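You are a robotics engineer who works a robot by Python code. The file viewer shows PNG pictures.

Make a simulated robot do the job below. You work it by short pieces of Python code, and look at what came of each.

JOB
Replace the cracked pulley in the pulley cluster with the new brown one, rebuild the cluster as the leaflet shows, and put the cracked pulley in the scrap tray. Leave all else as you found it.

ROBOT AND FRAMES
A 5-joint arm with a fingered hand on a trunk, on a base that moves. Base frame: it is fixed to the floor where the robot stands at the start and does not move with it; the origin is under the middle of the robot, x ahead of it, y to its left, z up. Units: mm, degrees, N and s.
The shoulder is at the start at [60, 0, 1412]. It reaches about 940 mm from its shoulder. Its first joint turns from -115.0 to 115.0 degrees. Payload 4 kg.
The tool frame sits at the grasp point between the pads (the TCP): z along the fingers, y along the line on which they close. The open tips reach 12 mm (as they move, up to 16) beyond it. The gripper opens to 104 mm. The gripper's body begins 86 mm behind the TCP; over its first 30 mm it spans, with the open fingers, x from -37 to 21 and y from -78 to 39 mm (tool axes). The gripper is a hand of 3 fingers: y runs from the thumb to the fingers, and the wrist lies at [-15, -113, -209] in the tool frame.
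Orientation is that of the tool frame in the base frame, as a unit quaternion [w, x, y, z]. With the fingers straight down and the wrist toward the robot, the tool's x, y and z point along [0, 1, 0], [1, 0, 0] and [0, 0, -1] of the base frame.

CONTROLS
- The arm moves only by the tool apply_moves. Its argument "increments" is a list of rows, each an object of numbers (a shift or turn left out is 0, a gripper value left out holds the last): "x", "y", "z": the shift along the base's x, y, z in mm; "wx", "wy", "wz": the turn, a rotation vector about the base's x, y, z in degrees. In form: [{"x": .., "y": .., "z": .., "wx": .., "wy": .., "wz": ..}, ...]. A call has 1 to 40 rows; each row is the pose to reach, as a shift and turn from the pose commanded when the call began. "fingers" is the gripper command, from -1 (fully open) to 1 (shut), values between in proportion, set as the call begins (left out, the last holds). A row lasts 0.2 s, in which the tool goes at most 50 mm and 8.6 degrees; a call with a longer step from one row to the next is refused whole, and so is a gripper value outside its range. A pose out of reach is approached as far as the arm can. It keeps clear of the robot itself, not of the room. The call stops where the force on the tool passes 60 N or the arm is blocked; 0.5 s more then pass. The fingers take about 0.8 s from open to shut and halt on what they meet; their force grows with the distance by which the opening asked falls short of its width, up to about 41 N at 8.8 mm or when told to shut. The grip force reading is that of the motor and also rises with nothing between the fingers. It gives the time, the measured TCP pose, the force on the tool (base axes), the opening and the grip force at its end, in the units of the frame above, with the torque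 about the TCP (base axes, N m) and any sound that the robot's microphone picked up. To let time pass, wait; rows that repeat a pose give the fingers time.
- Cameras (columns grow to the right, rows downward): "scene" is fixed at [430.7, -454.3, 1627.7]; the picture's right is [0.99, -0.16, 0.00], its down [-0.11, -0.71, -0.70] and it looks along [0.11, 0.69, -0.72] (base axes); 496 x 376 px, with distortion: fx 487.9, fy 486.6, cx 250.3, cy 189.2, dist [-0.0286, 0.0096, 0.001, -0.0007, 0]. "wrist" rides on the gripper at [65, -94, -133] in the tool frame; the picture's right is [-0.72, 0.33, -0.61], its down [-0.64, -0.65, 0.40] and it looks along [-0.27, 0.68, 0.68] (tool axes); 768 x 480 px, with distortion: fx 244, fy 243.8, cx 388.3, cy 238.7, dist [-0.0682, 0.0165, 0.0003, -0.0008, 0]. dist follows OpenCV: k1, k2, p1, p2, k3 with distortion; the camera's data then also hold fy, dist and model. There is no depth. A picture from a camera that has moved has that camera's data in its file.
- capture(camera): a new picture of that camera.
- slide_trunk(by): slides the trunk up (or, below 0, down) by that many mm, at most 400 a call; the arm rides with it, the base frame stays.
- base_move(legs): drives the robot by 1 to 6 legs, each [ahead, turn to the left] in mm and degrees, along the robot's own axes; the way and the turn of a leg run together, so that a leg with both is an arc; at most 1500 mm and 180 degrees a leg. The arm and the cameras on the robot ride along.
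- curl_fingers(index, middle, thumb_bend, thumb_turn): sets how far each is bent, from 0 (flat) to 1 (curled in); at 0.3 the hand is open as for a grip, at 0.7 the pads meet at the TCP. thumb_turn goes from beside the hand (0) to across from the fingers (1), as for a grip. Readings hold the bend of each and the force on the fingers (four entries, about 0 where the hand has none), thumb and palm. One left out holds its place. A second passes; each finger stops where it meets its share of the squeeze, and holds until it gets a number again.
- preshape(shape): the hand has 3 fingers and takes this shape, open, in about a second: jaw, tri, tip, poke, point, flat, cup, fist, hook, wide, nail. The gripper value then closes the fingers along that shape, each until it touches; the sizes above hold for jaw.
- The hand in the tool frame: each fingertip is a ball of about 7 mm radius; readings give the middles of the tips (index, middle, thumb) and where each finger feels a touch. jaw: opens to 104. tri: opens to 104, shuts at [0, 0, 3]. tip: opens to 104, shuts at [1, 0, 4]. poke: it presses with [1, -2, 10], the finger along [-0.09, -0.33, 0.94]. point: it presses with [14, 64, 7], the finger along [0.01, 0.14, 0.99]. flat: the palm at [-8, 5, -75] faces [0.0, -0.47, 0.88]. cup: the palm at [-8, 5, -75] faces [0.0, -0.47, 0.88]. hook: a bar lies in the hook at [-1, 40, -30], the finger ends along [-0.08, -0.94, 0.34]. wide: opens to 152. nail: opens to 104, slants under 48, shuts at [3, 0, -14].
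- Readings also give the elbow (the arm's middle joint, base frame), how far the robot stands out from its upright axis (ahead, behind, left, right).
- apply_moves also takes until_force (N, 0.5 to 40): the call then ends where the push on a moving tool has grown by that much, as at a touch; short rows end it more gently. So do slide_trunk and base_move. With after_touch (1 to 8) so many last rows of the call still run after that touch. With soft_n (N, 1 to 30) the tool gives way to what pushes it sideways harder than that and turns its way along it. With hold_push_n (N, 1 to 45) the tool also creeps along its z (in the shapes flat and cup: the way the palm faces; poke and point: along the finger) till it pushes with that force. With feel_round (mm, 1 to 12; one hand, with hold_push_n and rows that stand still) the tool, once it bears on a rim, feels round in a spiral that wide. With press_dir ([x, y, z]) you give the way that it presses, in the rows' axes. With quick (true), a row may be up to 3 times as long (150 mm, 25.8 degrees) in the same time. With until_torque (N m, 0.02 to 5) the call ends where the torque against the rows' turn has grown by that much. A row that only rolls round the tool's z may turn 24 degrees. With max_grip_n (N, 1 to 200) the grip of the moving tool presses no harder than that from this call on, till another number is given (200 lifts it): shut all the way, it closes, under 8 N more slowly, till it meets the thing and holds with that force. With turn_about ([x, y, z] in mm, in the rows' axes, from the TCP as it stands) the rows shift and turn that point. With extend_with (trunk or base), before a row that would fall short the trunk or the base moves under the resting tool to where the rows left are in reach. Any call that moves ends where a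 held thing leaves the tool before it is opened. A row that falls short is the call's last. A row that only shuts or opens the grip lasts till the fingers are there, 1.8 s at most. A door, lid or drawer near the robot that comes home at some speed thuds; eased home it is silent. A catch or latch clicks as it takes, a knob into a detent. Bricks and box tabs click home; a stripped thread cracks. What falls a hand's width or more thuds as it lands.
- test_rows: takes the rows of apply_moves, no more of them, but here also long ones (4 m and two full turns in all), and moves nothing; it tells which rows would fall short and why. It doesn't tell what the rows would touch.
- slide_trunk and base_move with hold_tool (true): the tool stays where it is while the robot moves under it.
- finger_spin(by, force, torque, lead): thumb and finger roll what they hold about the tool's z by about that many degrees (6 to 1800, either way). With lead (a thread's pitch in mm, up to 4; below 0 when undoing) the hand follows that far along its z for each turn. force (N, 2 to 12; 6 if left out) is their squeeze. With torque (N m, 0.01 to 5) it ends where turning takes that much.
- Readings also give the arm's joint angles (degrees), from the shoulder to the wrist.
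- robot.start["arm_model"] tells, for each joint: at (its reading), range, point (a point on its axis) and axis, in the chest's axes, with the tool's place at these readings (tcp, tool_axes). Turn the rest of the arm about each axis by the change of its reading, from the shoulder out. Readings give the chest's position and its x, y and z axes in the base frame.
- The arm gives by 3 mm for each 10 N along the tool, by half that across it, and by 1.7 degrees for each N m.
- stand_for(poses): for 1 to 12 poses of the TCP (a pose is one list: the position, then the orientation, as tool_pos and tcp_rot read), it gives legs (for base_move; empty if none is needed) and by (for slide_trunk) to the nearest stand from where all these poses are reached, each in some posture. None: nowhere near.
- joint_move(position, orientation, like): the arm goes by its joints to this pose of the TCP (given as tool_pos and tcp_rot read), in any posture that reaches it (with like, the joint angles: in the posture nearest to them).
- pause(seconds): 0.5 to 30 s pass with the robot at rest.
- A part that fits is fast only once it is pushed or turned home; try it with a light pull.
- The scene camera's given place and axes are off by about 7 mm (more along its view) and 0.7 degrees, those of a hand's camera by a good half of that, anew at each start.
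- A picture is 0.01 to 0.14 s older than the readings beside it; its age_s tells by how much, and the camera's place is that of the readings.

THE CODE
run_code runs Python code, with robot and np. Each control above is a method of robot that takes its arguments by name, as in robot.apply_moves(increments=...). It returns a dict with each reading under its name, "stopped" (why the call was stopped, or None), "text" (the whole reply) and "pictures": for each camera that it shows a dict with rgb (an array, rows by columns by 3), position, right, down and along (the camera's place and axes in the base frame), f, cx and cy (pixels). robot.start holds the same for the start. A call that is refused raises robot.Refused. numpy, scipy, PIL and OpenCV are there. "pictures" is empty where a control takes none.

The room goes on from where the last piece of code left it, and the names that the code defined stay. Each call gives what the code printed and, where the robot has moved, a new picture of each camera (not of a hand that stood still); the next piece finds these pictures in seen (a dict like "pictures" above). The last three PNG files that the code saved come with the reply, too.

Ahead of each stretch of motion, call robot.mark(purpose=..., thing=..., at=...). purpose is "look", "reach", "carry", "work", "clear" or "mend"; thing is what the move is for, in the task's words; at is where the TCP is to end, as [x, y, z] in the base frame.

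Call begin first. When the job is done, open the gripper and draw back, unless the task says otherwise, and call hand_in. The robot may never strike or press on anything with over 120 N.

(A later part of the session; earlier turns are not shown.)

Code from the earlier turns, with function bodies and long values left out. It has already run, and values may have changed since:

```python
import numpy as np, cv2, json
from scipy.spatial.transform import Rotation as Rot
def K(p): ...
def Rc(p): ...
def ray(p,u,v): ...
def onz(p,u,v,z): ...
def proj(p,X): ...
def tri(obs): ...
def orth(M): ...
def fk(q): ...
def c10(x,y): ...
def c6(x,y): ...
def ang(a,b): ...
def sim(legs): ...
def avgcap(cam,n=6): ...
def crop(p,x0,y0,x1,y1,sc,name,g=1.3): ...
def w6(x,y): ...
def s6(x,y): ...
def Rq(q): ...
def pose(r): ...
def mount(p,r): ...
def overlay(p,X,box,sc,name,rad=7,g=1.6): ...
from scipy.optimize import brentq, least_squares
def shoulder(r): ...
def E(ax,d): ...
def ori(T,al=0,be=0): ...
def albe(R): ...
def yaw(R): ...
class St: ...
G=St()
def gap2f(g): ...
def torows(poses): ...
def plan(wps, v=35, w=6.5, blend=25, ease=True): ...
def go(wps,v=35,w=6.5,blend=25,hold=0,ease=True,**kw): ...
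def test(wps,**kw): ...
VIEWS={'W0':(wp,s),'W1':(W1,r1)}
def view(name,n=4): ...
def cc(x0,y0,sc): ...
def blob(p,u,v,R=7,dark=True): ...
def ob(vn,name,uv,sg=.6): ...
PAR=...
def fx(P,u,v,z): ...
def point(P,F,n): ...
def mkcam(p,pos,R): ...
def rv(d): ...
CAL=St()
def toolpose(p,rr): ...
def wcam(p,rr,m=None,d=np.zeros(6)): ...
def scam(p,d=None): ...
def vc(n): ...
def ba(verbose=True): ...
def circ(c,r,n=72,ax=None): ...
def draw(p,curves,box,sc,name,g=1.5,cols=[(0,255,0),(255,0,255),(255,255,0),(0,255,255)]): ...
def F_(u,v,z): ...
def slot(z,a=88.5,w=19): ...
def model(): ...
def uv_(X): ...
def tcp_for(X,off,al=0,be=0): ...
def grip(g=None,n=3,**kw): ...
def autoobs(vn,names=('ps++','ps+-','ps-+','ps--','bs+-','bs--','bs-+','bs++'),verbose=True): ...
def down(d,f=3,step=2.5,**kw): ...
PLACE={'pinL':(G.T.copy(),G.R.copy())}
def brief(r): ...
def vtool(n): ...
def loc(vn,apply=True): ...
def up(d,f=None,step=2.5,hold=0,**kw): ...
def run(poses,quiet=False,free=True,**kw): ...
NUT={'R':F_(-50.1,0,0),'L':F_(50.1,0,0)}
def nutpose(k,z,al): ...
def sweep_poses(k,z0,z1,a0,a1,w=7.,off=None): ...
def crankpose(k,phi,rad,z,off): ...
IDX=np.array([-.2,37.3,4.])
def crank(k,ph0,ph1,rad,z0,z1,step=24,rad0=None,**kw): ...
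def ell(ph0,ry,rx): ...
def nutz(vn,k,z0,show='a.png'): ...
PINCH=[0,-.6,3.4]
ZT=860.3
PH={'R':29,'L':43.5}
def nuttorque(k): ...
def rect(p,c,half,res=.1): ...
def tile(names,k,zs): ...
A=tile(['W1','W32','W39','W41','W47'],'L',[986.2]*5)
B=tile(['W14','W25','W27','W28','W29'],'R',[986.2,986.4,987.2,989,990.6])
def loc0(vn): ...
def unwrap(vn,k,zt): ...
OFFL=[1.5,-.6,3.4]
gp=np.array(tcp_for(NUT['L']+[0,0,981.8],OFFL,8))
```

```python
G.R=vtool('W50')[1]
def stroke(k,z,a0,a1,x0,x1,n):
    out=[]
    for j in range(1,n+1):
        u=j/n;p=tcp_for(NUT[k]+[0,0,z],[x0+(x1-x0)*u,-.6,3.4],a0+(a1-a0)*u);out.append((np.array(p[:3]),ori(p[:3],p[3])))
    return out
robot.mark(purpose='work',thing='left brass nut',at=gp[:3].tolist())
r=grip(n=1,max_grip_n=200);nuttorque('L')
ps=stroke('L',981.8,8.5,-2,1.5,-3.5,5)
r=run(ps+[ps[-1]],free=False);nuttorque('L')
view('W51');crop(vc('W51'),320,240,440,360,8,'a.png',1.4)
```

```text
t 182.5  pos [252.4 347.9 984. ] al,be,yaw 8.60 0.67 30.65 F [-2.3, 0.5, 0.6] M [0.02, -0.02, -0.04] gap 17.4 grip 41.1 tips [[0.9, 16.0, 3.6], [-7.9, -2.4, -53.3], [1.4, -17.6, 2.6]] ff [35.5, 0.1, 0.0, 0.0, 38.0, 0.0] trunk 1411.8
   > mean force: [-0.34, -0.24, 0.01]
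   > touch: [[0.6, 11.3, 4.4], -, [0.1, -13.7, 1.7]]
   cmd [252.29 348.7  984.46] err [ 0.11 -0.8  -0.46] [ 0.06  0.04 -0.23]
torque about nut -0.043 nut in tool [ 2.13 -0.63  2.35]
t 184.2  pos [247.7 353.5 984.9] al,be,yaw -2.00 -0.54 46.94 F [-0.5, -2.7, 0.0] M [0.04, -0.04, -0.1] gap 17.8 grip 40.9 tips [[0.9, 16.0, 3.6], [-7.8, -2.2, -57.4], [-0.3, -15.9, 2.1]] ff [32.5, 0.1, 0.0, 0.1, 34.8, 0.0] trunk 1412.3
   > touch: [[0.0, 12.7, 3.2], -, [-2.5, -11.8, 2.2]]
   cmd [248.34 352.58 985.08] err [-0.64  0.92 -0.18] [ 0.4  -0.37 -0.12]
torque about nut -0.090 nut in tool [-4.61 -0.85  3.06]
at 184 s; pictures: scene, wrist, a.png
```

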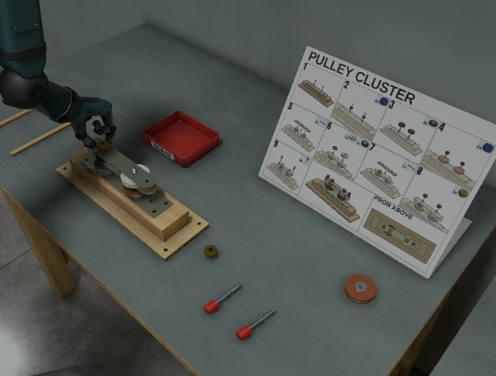

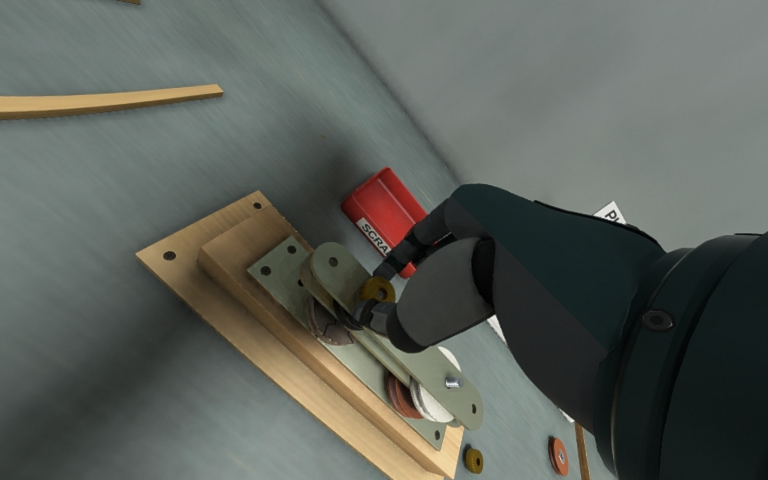

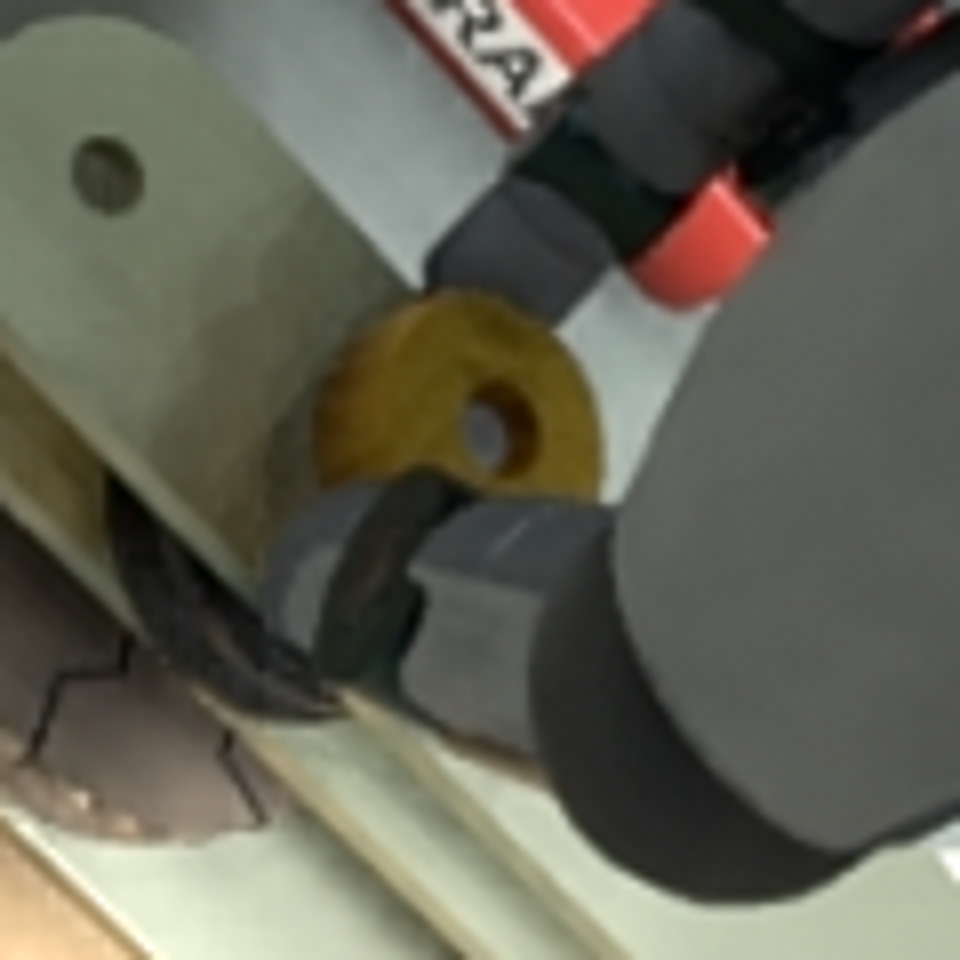

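```python
r=grip(36,n=1)
r=run(stroke('L',981.8,-2,16,-3.5,1.2,5))
view('W52');loc0('W52');T,R=vtool('W52');print('nut in tool',R.T@(NUT['L']+[0,0,982]-T));G.T=T*.7+G.T*.3
ps=stroke('L',981.8,16,16,1.2,1.2,1)
r=run(ps,free=False,fingers=1.,max_grip_n=200)
if r['grasp_force']<35: r=grip(n=1)
nuttorque('L')
ps=stroke('L',981.8,16,-6,1.2,1.2,5)
r=run(ps+[ps[-1]],free=False);nuttorque('L')
view('W53');loc0('W53');crop(vc('W53'),320,240,440,360,8,'a.png',1.4)
```

```text
t 185.5  pos [248.1 353.7 984.9] al,be,yaw -1.96 -0.65 47.05 F [0.1, -0.7, -0.1] M [0.0, 0.01, -0.01] gap 36.3 grip 0.1 tips [[0.3, 25.6, 4.5], [-9.1, -4.5, -48.4], [0.2, -26.9, 3.3]] ff [0.0, 0.0, 0.0, 0.0, 0.0, 0.0] trunk 1411.7
   > mean force: [-0.55, -0.09, -1.01]
   cmd [248.34 352.58 985.08] err [-0.24  1.12 -0.18] [ 0.5  -0.41 -0.01]
t 187.0  pos [250.9 348.3 985.4] al,be,yaw 15.98 0.06 21.25 F [-0.3, -0.1, 0.0] M [0.0, 0.01, 0.04] gap 36.0 grip 0.1 tips [[0.3, 25.6, 4.5], [-8.6, -4.0, -47.0], [-0.2, -25.7, 3.0]] ff [0.1, 0.1, 0.1, 0.0, 0.1, 0.0] trunk 1411.7
   cmd [251.7  348.01 984.87] err [-0.8   0.29  0.53] [-0.03  0.04  0.06]
loc W52 6 [251.75 347.82 984.72] vs cmd [ 0.82  0.34 -0.05] [ 0.02 -0.02  0.  ]
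nut in tool [ 1.32 -0.4   3.21]
t 188.5  pos [251.8 347.7 984.5] al,be,yaw 15.98 0.04 21.41 F [-2.6, 0.3, -0.1] M [0.04, -0.03, 0.08] gap 17.8 grip 40.7 tips [[-0.2, 16.6, 2.6], [-8.0, -4.2, -52.0], [-0.7, -15.8, 1.5]] ff [36.8, 0.0, 0.0, 0.1, 39.3, 0.0] trunk 1411.7
   > touch: [[-0.2, 12.2, 3.5], -, [0.1, -11.3, 1.8]]
   cmd [251.9  347.94 984.74] err [-0.1  -0.24 -0.24] [-0.04  0.03  0.23]
torque about nut 0.075 nut in tool [ 1.51 -0.41  3.03]
t 190.1  pos [253.1 347.2 985.2] al,be,yaw -6.01 -0.50 51.81 F [2.2, -9.8, 1.0] M [-0.04, -0.03, -0.28] gap 17.2 grip 40.8 tips [[-0.2, 16.6, 2.6], [-7.5, -1.6, -58.8], [9.8, -15.4, 1.9]] ff [38.7, 0.0, 0.0, 0.0, 41.5, 0.0] trunk 1412.2
   > touch: [[0.6, 13.7, 3.2], -, [7.5, -11.2, 1.8]]
   cmd [251.61 349.64 985.31] err [ 1.49 -2.44 -0.11] [ 0.39 -0.32 -0.47]
torque about nut -0.299 nut in tool [3.83 0.36 2.82]
loc W53 5 [253.22 346.   985.31] vs cmd [ 0.25 -0.11 -0.19] [-0.01 -0.01  0.01]
at 190 s; pictures: scene, wrist, a.png
```

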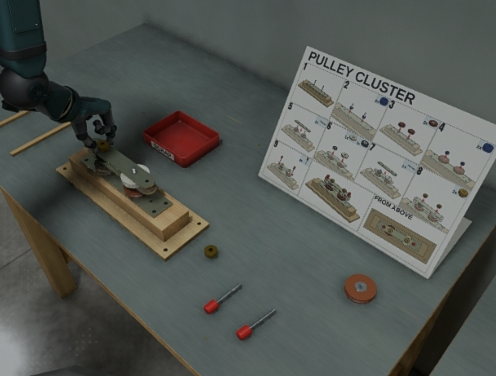

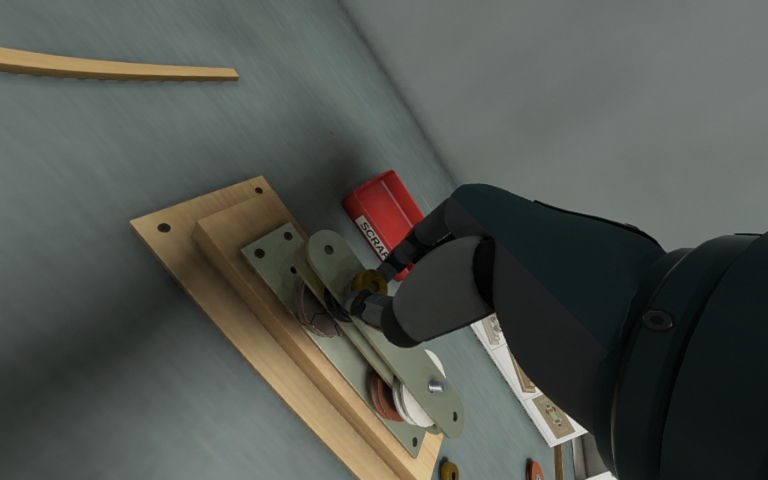

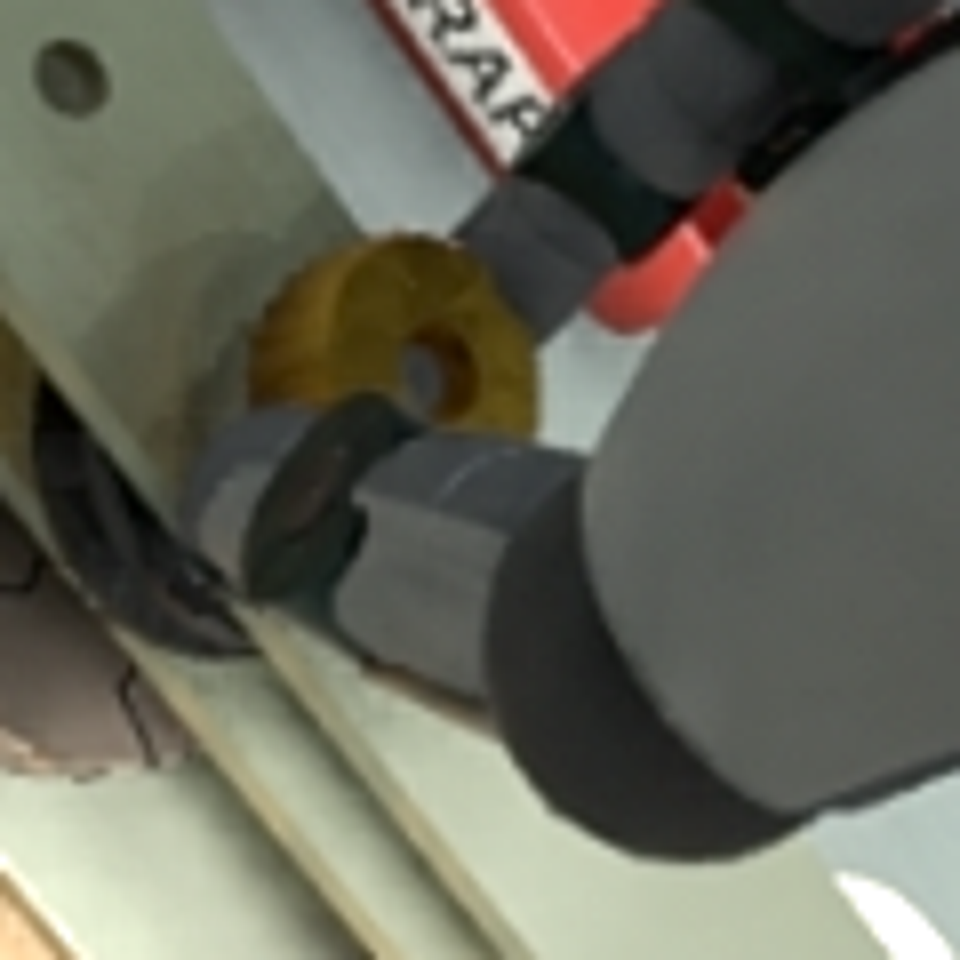

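```python
ps=stroke('L',981.8,-6,-9,1.2,-2.0,3)
r=run(ps+[ps[-1]],free=False);nuttorque('L')
view('W54');loc0('W54');crop(vc('W54'),320,240,440,360,8,'a.png',1.4)
```

```text
t 191.4  pos [246.9 355.3 981.2] al,be,yaw -8.95 -0.86 56.98 F [-4.4, 4.1, -4.6] M [0.28, 0.12, 0.0] gap 13.5 grip 41.2 tips [[4.2, 6.2, 0.0], [-7.5, -1.6, -58.8], [-20.0, -11.2, -2.4]] ff [52.7, 0.0, 0.0, 0.0, 38.6, 0.1] trunk 1411.8
   > touch: [[1.4, 7.0, 1.5], -, [-16.9, -8.9, -3.2]]
   cmd [248.8  351.54 984.85] err [-1.9   3.76 -3.65] [ 0.75 -0.43 -0.08]
torque about nut 0.010 nut in tool [-6.21 -2.7   0.13]
loc W54 5 [246.53 354.96 981.58] vs cmd [-0.33  0.07  0.35] [-0.02  0.02  0.  ]
at 191 s; pictures: scene, wrist, a.png
```

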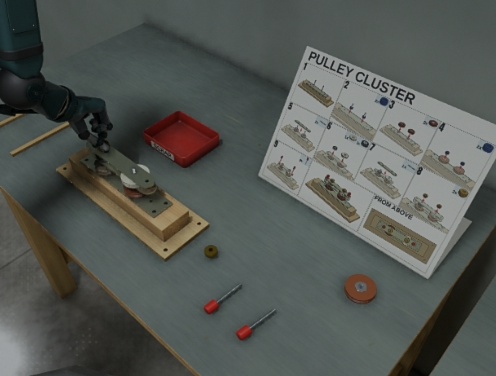

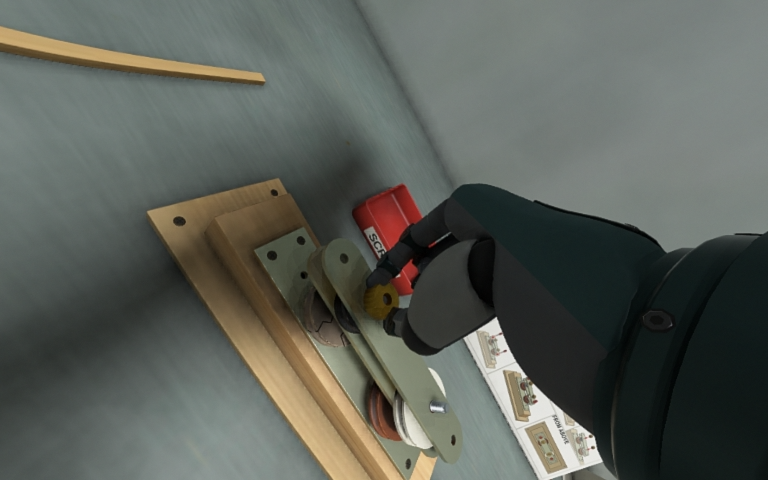

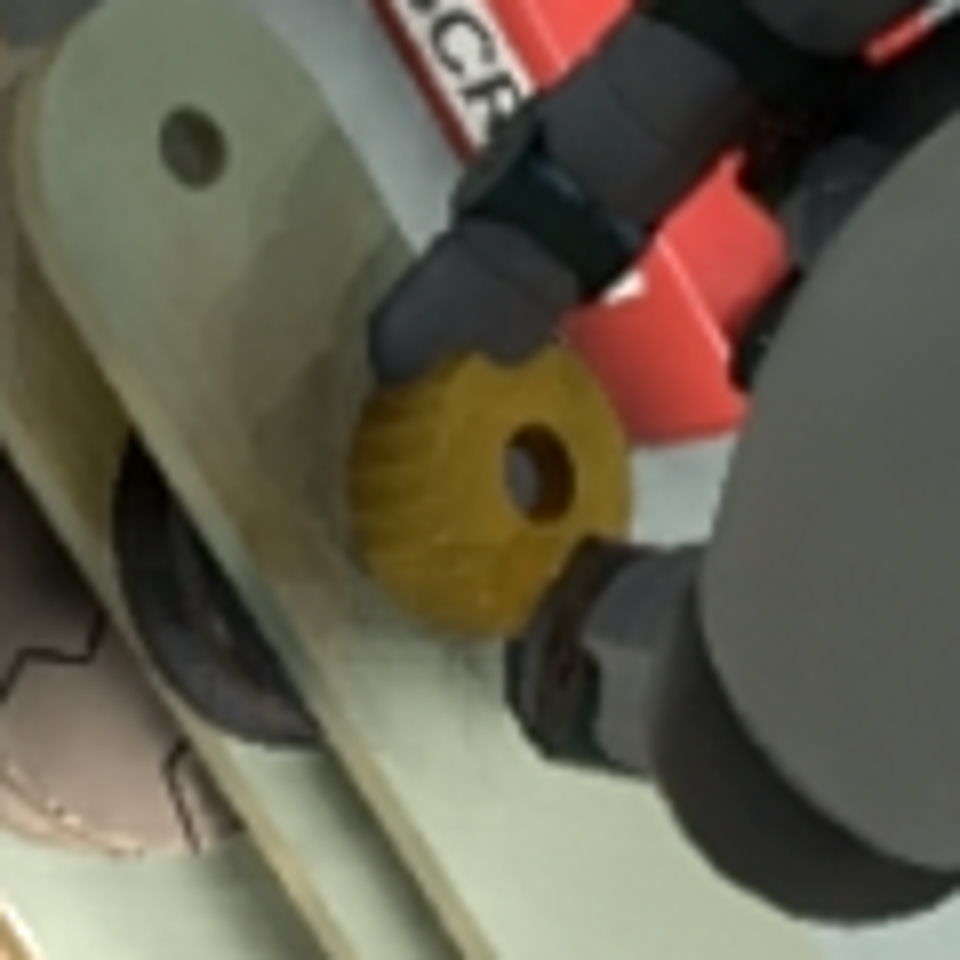

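```python
p0=crankpose('L',PH['L'],22,981.7,IDX)
ps=[(G.T.copy(),G.R.copy())]*2+plan([list(p0[0])+[0,0]],v=10,w=5)
r=run(ps,fingers=gap2f(60),max_grip_n=10)
view('W55');loc0('W55');G.T=vtool('W55')[0]*.7+G.T*.3;z=nutz('W55','L',986.3,None)
r=crank('L',PH['L'],PH['L']+720,ell(PH['L'],10.5,16),981.5,983,step=24,until_force=18);nuttorque('L')
view('W56');z=nutz('W56','L',988,'b.png')
```

```text
t 194.9  pos [237.5 340.3 987.1] al,be,yaw 0.07 -0.47 43.74 F [0.0, -0.8, 0.6] M [0.0, -0.05, -0.03] gap 61.2 grip 0.0 tips [[0.6, 37.3, 3.8], [-9.3, -4.4, -47.2], [-0.8, -37.9, 3.2]] ff [0.0, 0.0, 0.0, 0.0, 0.1, 0.0] trunk 1411.7
   cmd [239.01 339.45 985.98] err [-1.51  0.85  1.12] [ 0.3  -0.23  0.11]
loc W55 6 [238.82 338.89 986.29] vs cmd [ 0.59 -0.16 -0.3 ] [-0.03 -0.03  0.09]
loc W55 6 [239.02 339.01 986.24] vs cmd [ 0.14 -0.05  0.04] [ 0.09 -0.21  0.17]
nut top 986.49 res px [0.25 0.49]
t 202.3  pos [234.7 333.6 986.3] al,be,yaw -0.07 -0.41 43.44 F [5.6, 1.2, 0.0] M [-0.05, -0.01, -0.11] gap 64.2 grip 0.2 tips [[-1.4, 39.5, 3.8], [-9.3, -4.4, -47.2], [0.1, -38.2, 3.5]] ff [5.0, 0.1, 0.1, 0.1, 0.0, 0.0] trunk 1413.7
   > touch: [[-1.0, 35.3, 4.8], -, -]
   cmd [231.05 331.32 987.  ] err [ 3.65  2.28 -0.7 ] [ 0.23 -0.35 -0.17]
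torque about nut -0.039 nut in tool [ 0.76 22.55  4.46]
loc W56 6 [234.99 332.67 987.36] vs cmd [3.94 1.34 0.36] [ 0.21 -0.14 -0.13]
nut top 988.48 res px [0.19 0.36]
at 202 s; pictures: scene, wrist, b.png
```

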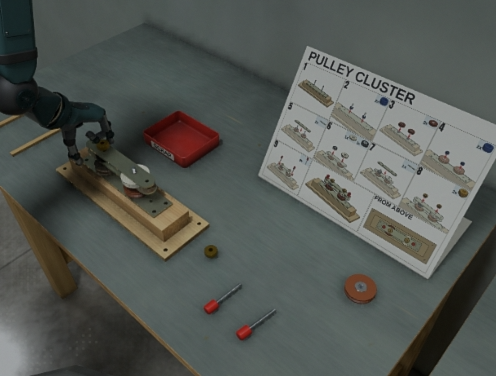

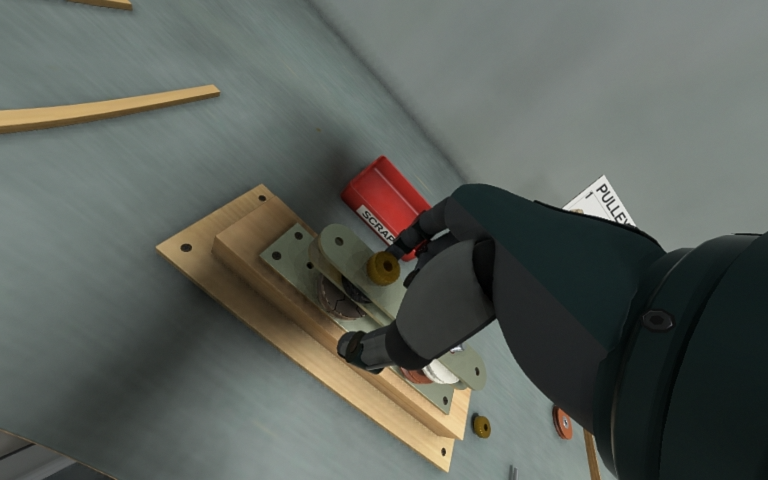

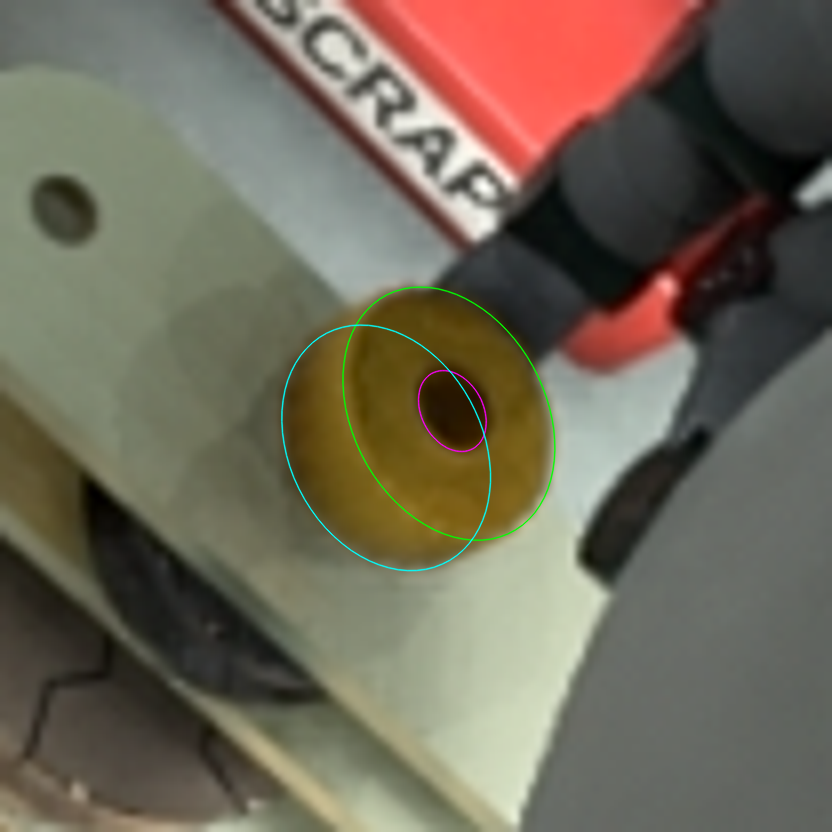

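```python
r=crank('L',PH['L'],PH['L']+1080,ell(PH['L'],10.5,16),983.5,986,step=27,until_force=18);nuttorque('L')
view('W57');z=nutz('W57','L',990.5,'b.png')
if not r['stopped'] and z>990:
    gp=nutpose('L',985.7,0)
    robot.mark(purpose='reach',thing='left brass nut',at=gp[:3].tolist())
    r=go([gp],v=10)
    r=grip(n=1,max_grip_n=10)
    robot.mark(purpose='carry',thing='left brass nut',at=(gp[:3]+[0,0,22]).tolist())
    r=up(22,4,3)
    view('W58');loc0('W58');crop(vc('W58'),300,240,420,360,8,'a.png',1.4)
```

```text
t 212.8  pos [233.6 332.7 990.6] al,be,yaw -0.03 -0.51 43.33 F [4.3, 3.4, 0.8] M [0.07, -0.04, -0.04] gap 64.5 grip 0.1 tips [[-0.7, 41.0, 4.1], [-9.3, -4.4, -47.2], [0.1, -38.2, 3.5]] ff [5.9, 0.1, 0.0, 0.0, 0.1, 0.1] trunk 1412.3
   > touch: [[1.3, 35.9, 3.8], -, -]
   cmd [231.05 331.32 990.  ] err [2.55 1.38 0.6 ] [ 0.33 -0.39 -0.27]
torque about nut -0.025 nut in tool [ 0.7  23.92  8.81]
loc W57 6 [234.17 331.96 991.01] vs cmd [3.12 0.64 1.01] [ 0.27 -0.34 -0.08]
nut top 991.24 res px [0.03 0.06]
t 214.3  pos [251.3 349.8 987.7] al,be,yaw -0.07 -0.41 43.48 F [0.1, 0.6, 0.0] M [-0.03, 0.0, 0.01] gap 59.2 grip 0.0 tips [[-0.6, 37.1, 3.3], [-9.3, -4.4, -47.2], [0.1, -38.2, 3.5]] ff [0.1, 0.0, 0.1, 0.0, 0.0, 0.0] trunk 1411.6
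   cmd [251.07 350.03 988.82] err [ 0.23 -0.23 -1.12] [ 0.18 -0.28 -0.08]
t 216.6  pos [252.6 350.6 989. ] al,be,yaw -0.07 -0.41 43.48 F [1.0, 1.0, -0.2] M [0.03, 0.0, 0.0] gap 19.0 grip 9.8 tips [[0.0, 14.4, 3.8], [-9.0, -2.7, -52.1], [0.3, -21.4, 3.0]] ff [10.2, 0.1, 0.0, 0.1, 7.8, 0.1] trunk 1411.6
   > mean force: [0.45, 0.39, 0.02]
   > touch: [[0.0, 9.0, 3.7], -, [0.2, -15.0, 2.2]]
   cmd [251.07 350.03 988.82] err [1.53 0.57 0.18] [ 0.18 -0.28 -0.08]
t 218.5  pos [ 252.2  351.4 1009.6] al,be,yaw -0.07 -0.41 43.48 F [-0.1, -0.6, -0.3] M [-0.04, 0.03, 0.0] gap 17.5 grip 10.3 tips [[0.3, 13.5, 5.5], [-7.7, -2.3, -59.2], [0.3, -21.4, 3.0]] ff [9.5, 0.1, 0.0, 0.0, 9.4, 0.0] trunk 1411.6
   > touch: [[-0.2, 10.5, 3.7], -, [0.7, -16.2, 3.4]]
   cmd [ 251.07  350.03 1010.82] err [ 1.13  1.37 -1.22] [ 0.18 -0.28 -0.08]
loc W58 5 [ 251.94  350.46 1010.23] vs cmd [-0.07 -0.35  0.7 ] [-0.02  0.01 -0.03]
at 218 s; pictures: scene, wrist, b.png, a.png
```

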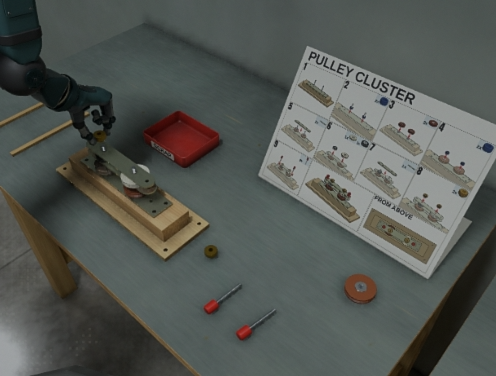

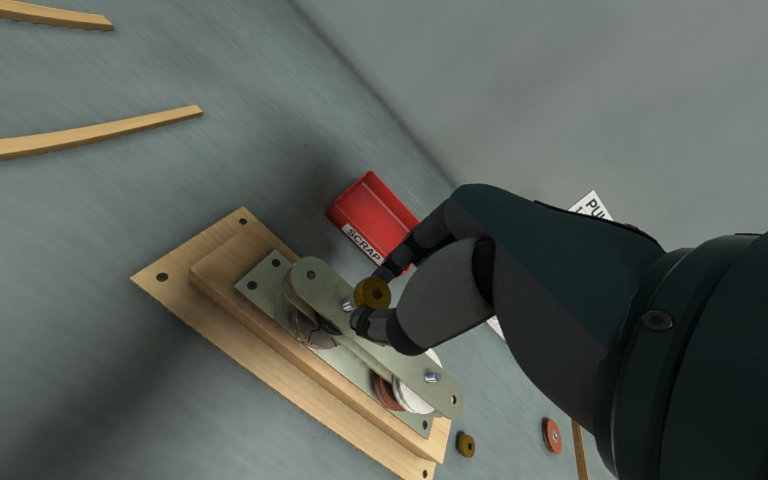

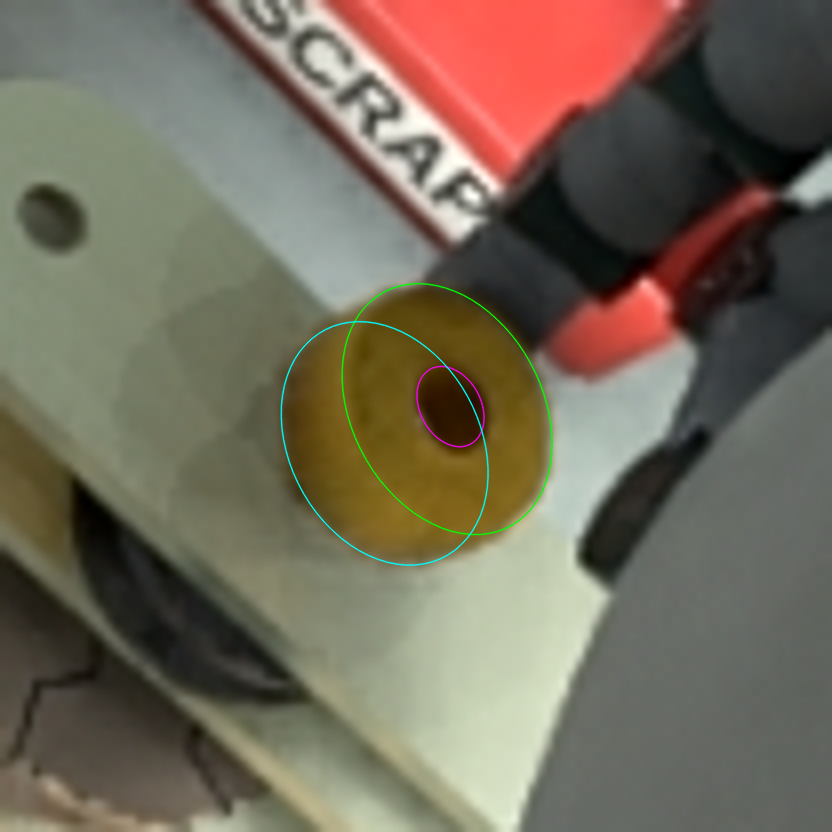

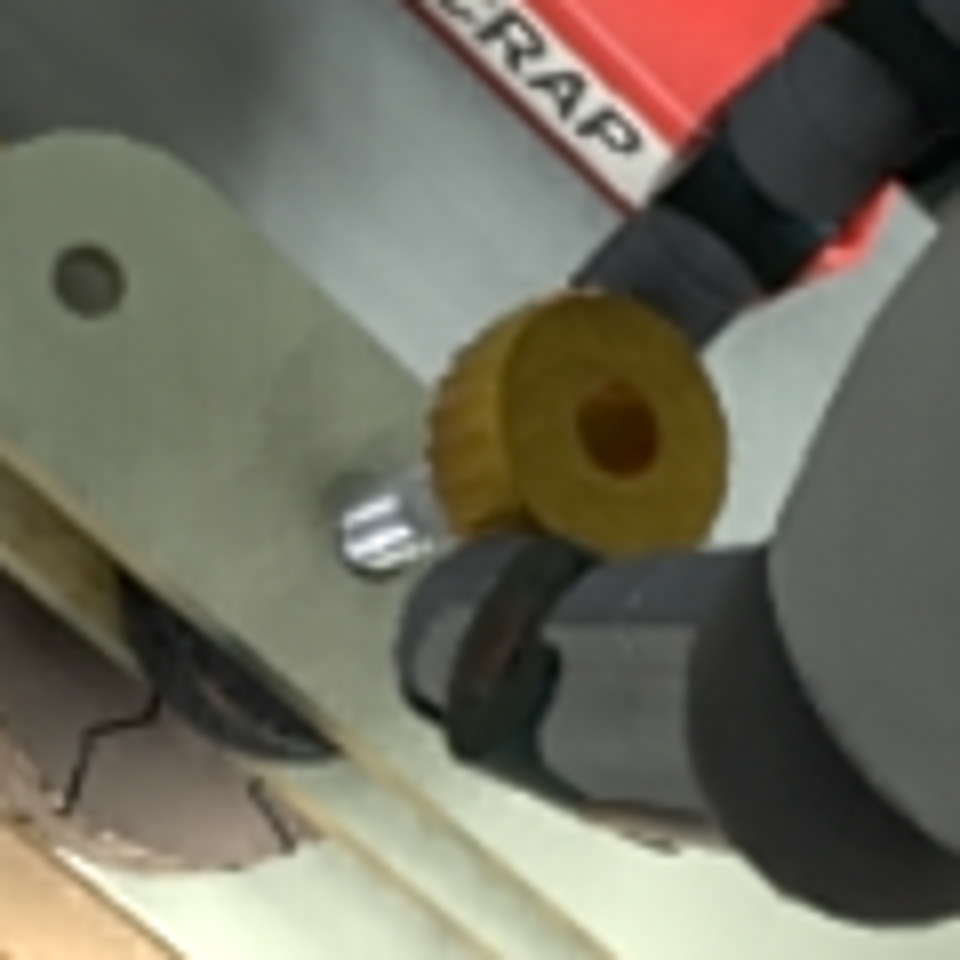

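```python
G.T=vtool('W58')[0]*.7+G.T*.3;G.R=Rot.from_rotvec(.7*Rot.from_matrix(vtool('W58')[1]@G.R.T).as_rotvec()).as_matrix()@G.R
tg=np.array(tcp_for(F_(-235,90,ZT+10.5),PINCH,0))
robot.mark(purpose='carry',thing='left brass nut',at=tg[:3].tolist())
r=go([list(F_(0,25,1018))+[0,0],list(F_(-215,85,1012))+[0,0],tg+[0,0,50,0,0],tg+[0,0,6,0,0]],blend=50)
r=down(12,2.5,2)
if r['stopped']:
    PLACE['nutL']=(G.T.copy(),G.R.copy())
    robot.mark(purpose='clear',thing='left brass nut',at=(G.T+[0,0,50]).tolist())
    r=grip(38,n=1)
    view('W59');crop(vc('W59'),320,240,440,360,8,'b.png',1.4)
    robot.mark(purpose='reach',thing='top plate',at=F_(3,0,972).tolist())
    r=go([list(G.T+[0,0,150])+[0,0],list(F_(-20,0,1025))+[0,0],list(F_(3,0,1003))+[-1.5,0]],blend=60)
    r=robot.preshape(shape='jaw');G.r=r
    view('W60');loc0('W60')
    def slot(z,a=84,w=18):
        t=np.linspace(-90,90,19)*np.pi/180
        return np.array([F_(a+w*np.cos(x),w*np.sin(x),z) for x in t]+[F_(u,w,z) for u in np.linspace(a,-a,20)]+[F_(-a-w*np.cos(x),-w*np.sin(x),z) for x in t]+[F_(u,-w,z) for u in np.linspace(-a,a,20)])
    draw(vc('W60'),[slot(970.5),slot(966),slot(952),circ(F_(50.1,0,983.3),4),circ(F_(50.1,0,970.5),4),circ(F_(88.3,0,970.5),3.5)],(220,190,420,350),7,'a.png',1.4)
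    draw(vc('W10'),[slot(970.5),slot(966),slot(952),slot(947.5)],(260,150,380,320),7,'c.png',1.6)
```

```text
t 221.7  pos [497.6 180.1 878.4] al,be,yaw -0.18 -0.15 10.87 F [-0.1, 0.4, 0.1] M [0.0, 0.06, 0.02] gap 17.5 grip 9.7 tips [[0.4, 13.9, 3.7], [-7.7, -2.3, -59.2], [0.3, -21.4, 3.0]] ff [9.2, 0.0, 0.1, 0.1, 9.3, 0.0] trunk 1411.6
   > touch: [[0.4, 10.4, 3.0], -, [0.4, -16.4, 2.9]]
   cmd [498.33 181.49 879.84] err [-0.73 -1.39 -1.44] [-0.12 -0.14  0.08]
t 223.4 STOP pos [498.7 180.3 873.6] al,be,yaw -0.09 -0.07 11.03 F [0.5, 0.7, 0.5] M [0.0, 0.01, -0.03] gap 17.7 grip 10.4 tips [[0.4, 13.9, 3.7], [-7.7, -2.3, -59.2], [0.3, -21.4, 3.0]] ff [10.1, 0.1, 0.0, 0.0, 9.4, 0.0] trunk 1411.6
   > touch: [[0.6, 10.0, 4.7], -, [0.0, -15.9, 2.3]]
   > stopped in row 6: the force on the tool changed by as much as was asked; the commanded pose now lies on the row's line, as far along as the tool got
   cmd [498.33 181.49 873.6 ] err [ 0.37 -1.19  0.  ] [-0.04 -0.05  0.24]
t 224.6  pos [497.  182.2 872.5] al,be,yaw -0.09 -0.07 11.03 F [0.2, -0.1, -0.8] M [-0.04, -0.02, 0.0] gap 40.6 grip 0.1 tips [[-0.4, 26.8, 4.5], [-8.0, -3.7, -49.6], [-0.6, -27.5, 2.9]] ff [0.1, 0.0, 0.0, 0.0, 0.0, 0.0] trunk 1411.6
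   > mean force: [0.08, 0.28, 0.49]
   cmd [498.33 181.49 873.6 ] err [-1.33  0.71 -1.1 ] [-0.04 -0.05  0.24]
t 227.9  pos [ 279.3  313.1 1002.4] al,be,yaw -1.49 -0.08 38.92 F [-0.1, 0.6, -1.2] M [0.0, 0.02, 0.04] gap 40.6 grip 0.0 tips [[-0.4, 26.8, 4.5], [-8.5, -4.1, -48.0], [-0.6, -27.5, 2.9]] ff [0.1, 0.0, 0.0, 0.0, 0.0, 0.1] trunk 1411.6
   cmd [ 279.68  312.79 1002.88] err [-0.38  0.31 -0.48] [ 0.05 -0.04  0.01]
loc W60 5 [ 279.27  311.92 1003.11] vs cmd [0.8  0.14 0.62] [-0.04 -0.05 -0.1 ]
at 229 s; pictures: scene, wrist, b.png, a.png, c.png
```

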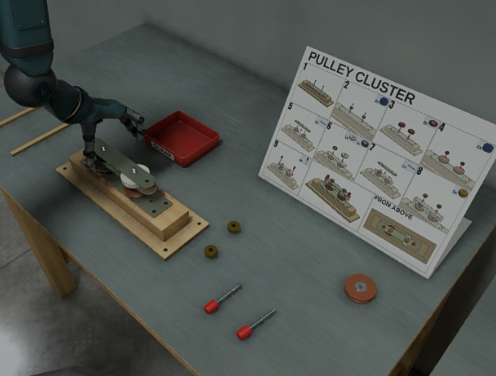

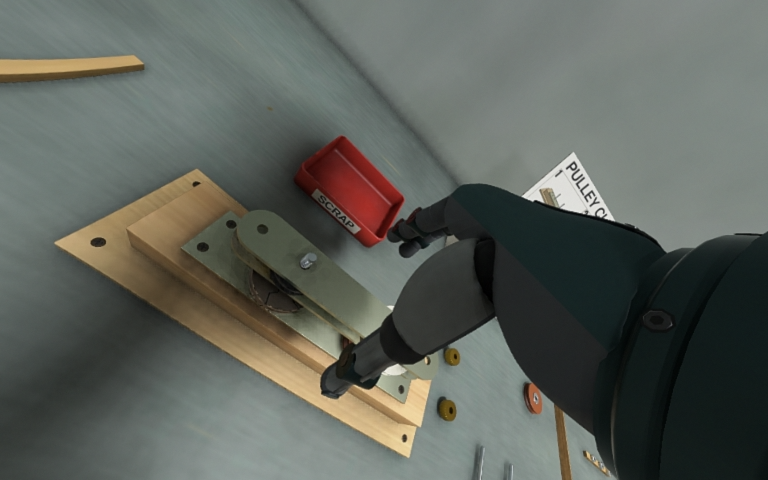

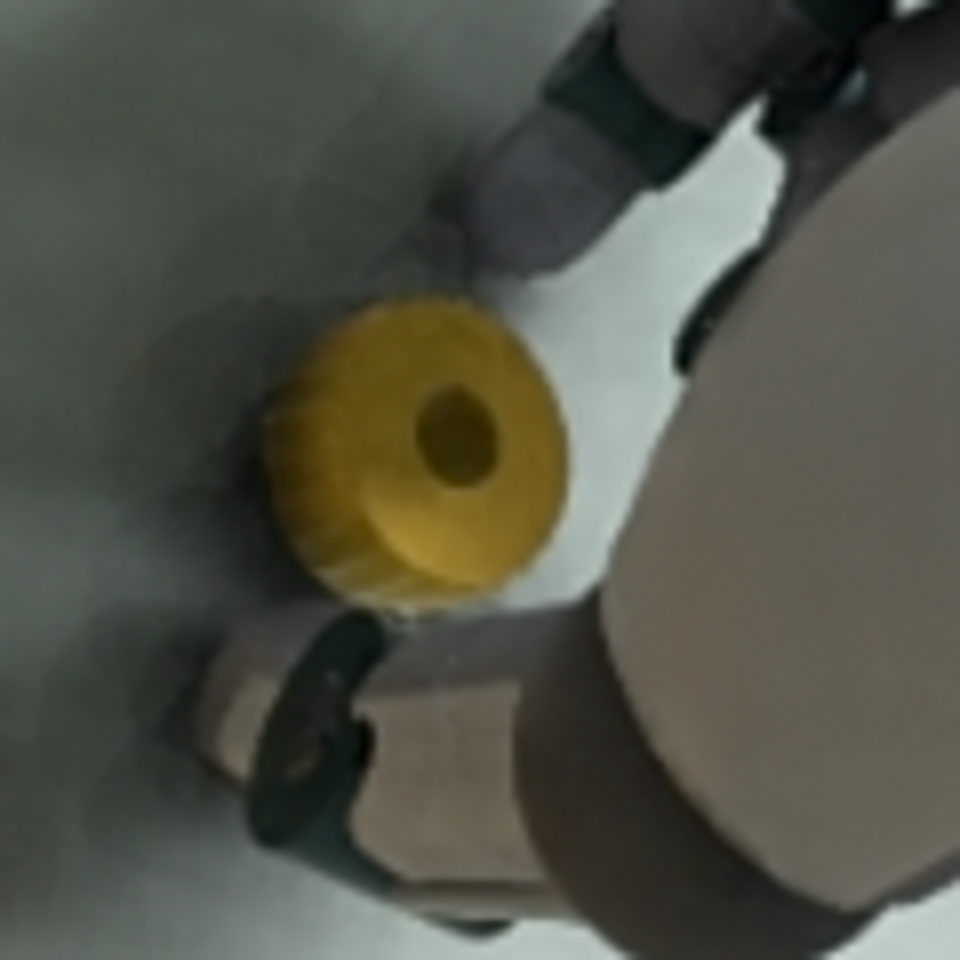

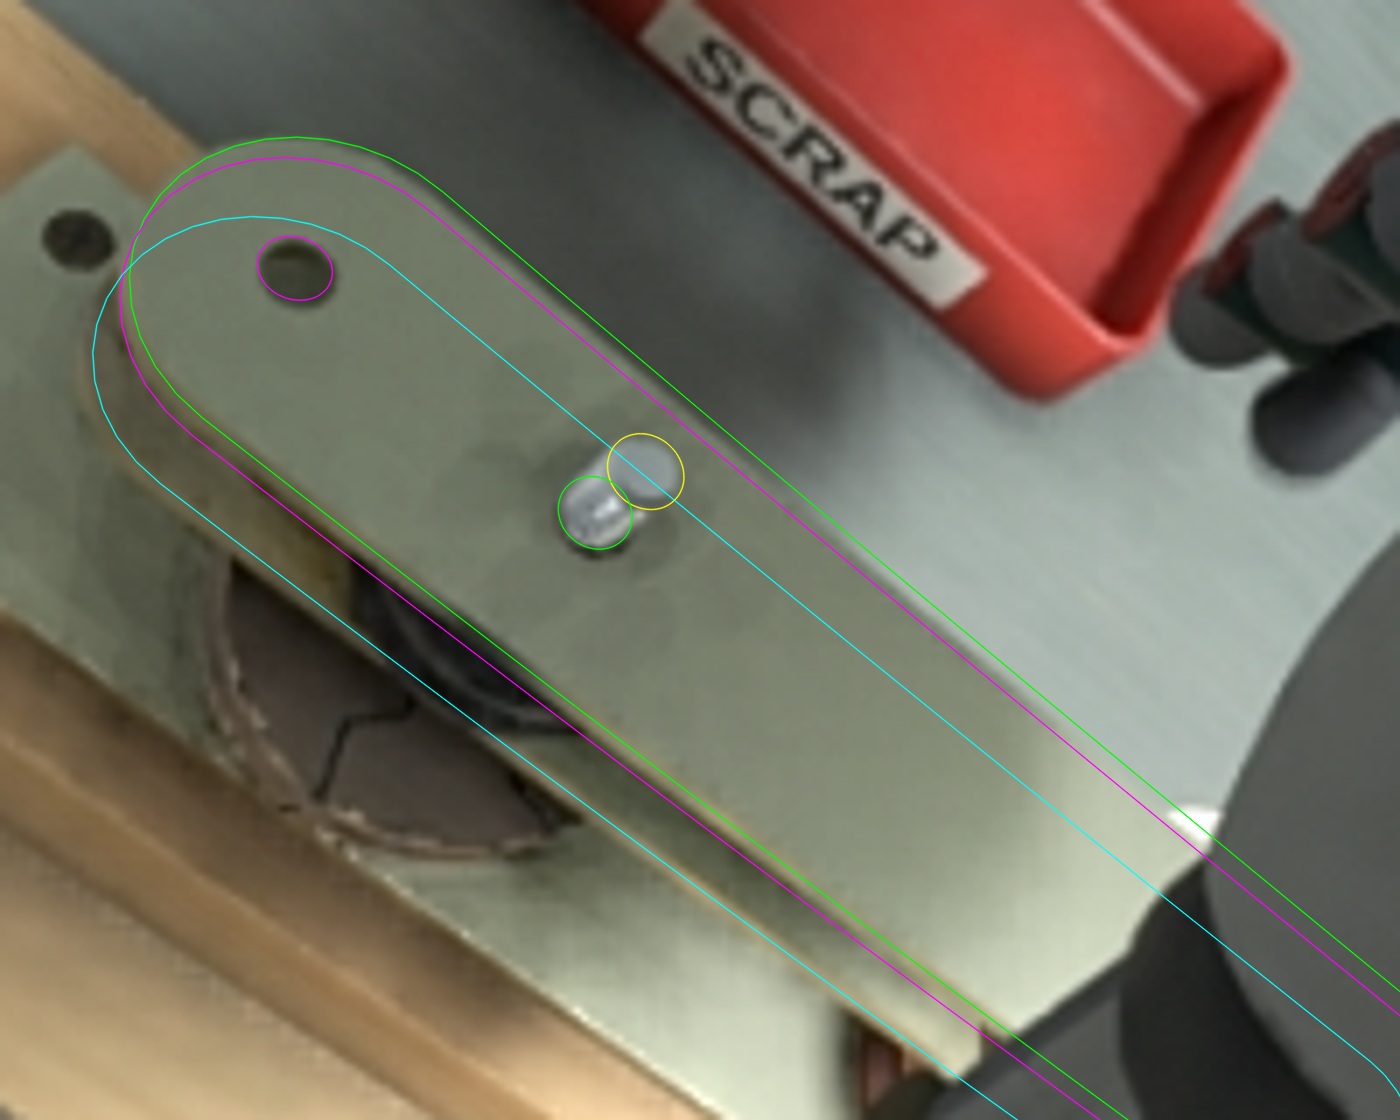

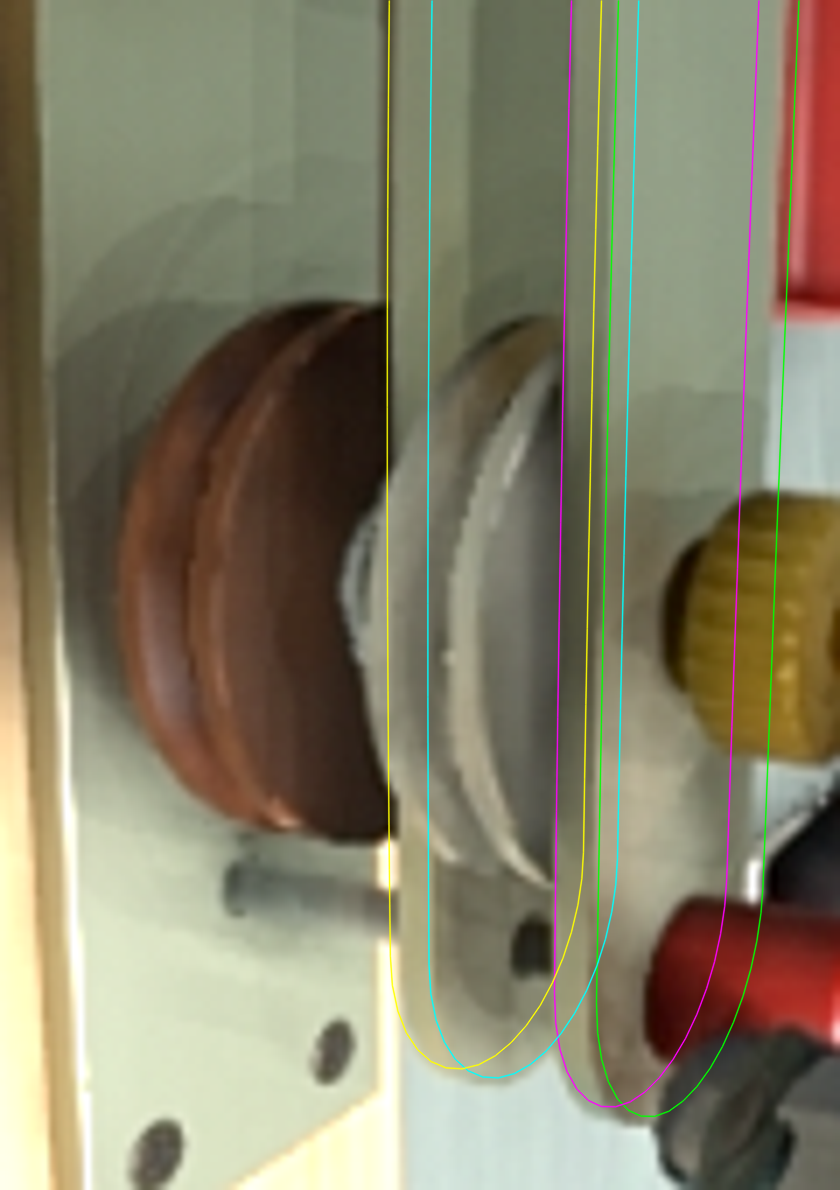

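```python
def fuse(vn,k=.7):
    loc0(vn);T,R=vtool(vn);G.T=T*k+G.T*(1-k);G.R=Rot.from_rotvec(.5*Rot.from_matrix(R@G.R.T).as_rotvec()).as_matrix()@G.R
fuse('W60')
def al_for(X,off,yw): return brentq(lambda a:yaw(ori(tcp_for(X,off,a)[:3],a))-yw,-25,25)
POFF=[-1.5,-1.3,3.1]
X=F_(0,0,968);alp=al_for(X,POFF,PAR['th']);gp=np.array(tcp_for(X,POFF,alp));print(gp)
r=go([gp],v=8,until_force=6,fingers=gap2f(48))
if not r['stopped']:
    r=grip(n=1,max_grip_n=22)
    view('W61');loc0('W61');crop(vc('W61'),220,190,440,370,6,'a.png',1.4)
```

```text
loc W60 5 [ 279.27  311.92 1003.11] vs cmd [0.8  0.14 0.62] [-0.04 -0.05 -0.1 ]
[281.68 312.39 971.07  -1.23   0.  ]
t 230.7  pos [281.7 313.5 970.7] al,be,yaw -1.38 -0.03 38.56 F [0.9, 0.6, 0.6] M [-0.02, -0.02, -0.01] gap 47.4 grip 0.1 tips [[6.0, 31.1, 3.8], [-11.6, 31.7, 3.9], [0.1, -29.9, 3.1]] ff [0.0, 0.0, 0.0, 0.0, 0.0, 0.0] trunk 1411.6
   cmd [281.69 312.62 970.99] err [ 0.01  0.88 -0.29] [-0.08 -0.1   0.21]
t 232.0  pos [281.7 313.5 970.4] al,be,yaw -1.38 -0.03 38.56 F [-0.4, 0.3, -0.5] M [-0.01, 0.0, -0.01] gap 29.5 grip 22.8 tips [[5.6, 20.0, 4.6], [-10.4, 20.3, 3.7], [0.4, -22.9, 3.0]] ff [12.4, 5.1, 0.0, 0.1, 17.4, 0.0] trunk 1411.6
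   > mean force: [0.15, -0.07, 0.27]
   > touch: [[6.6, 15.3, 3.0], [-10.6, 14.9, 3.3], [0.3, -19.7, 2.7]]
   cmd [281.69 312.62 970.99] err [ 0.01  0.88 -0.59] [-0.08 -0.1   0.21]
loc W61 5 [281.38 312.86 970.93] vs cmd [-0.37  0.29  0.68] [ 0.01 -0.    0.  ]
at 232 s; pictures: scene, wrist, a.png
```

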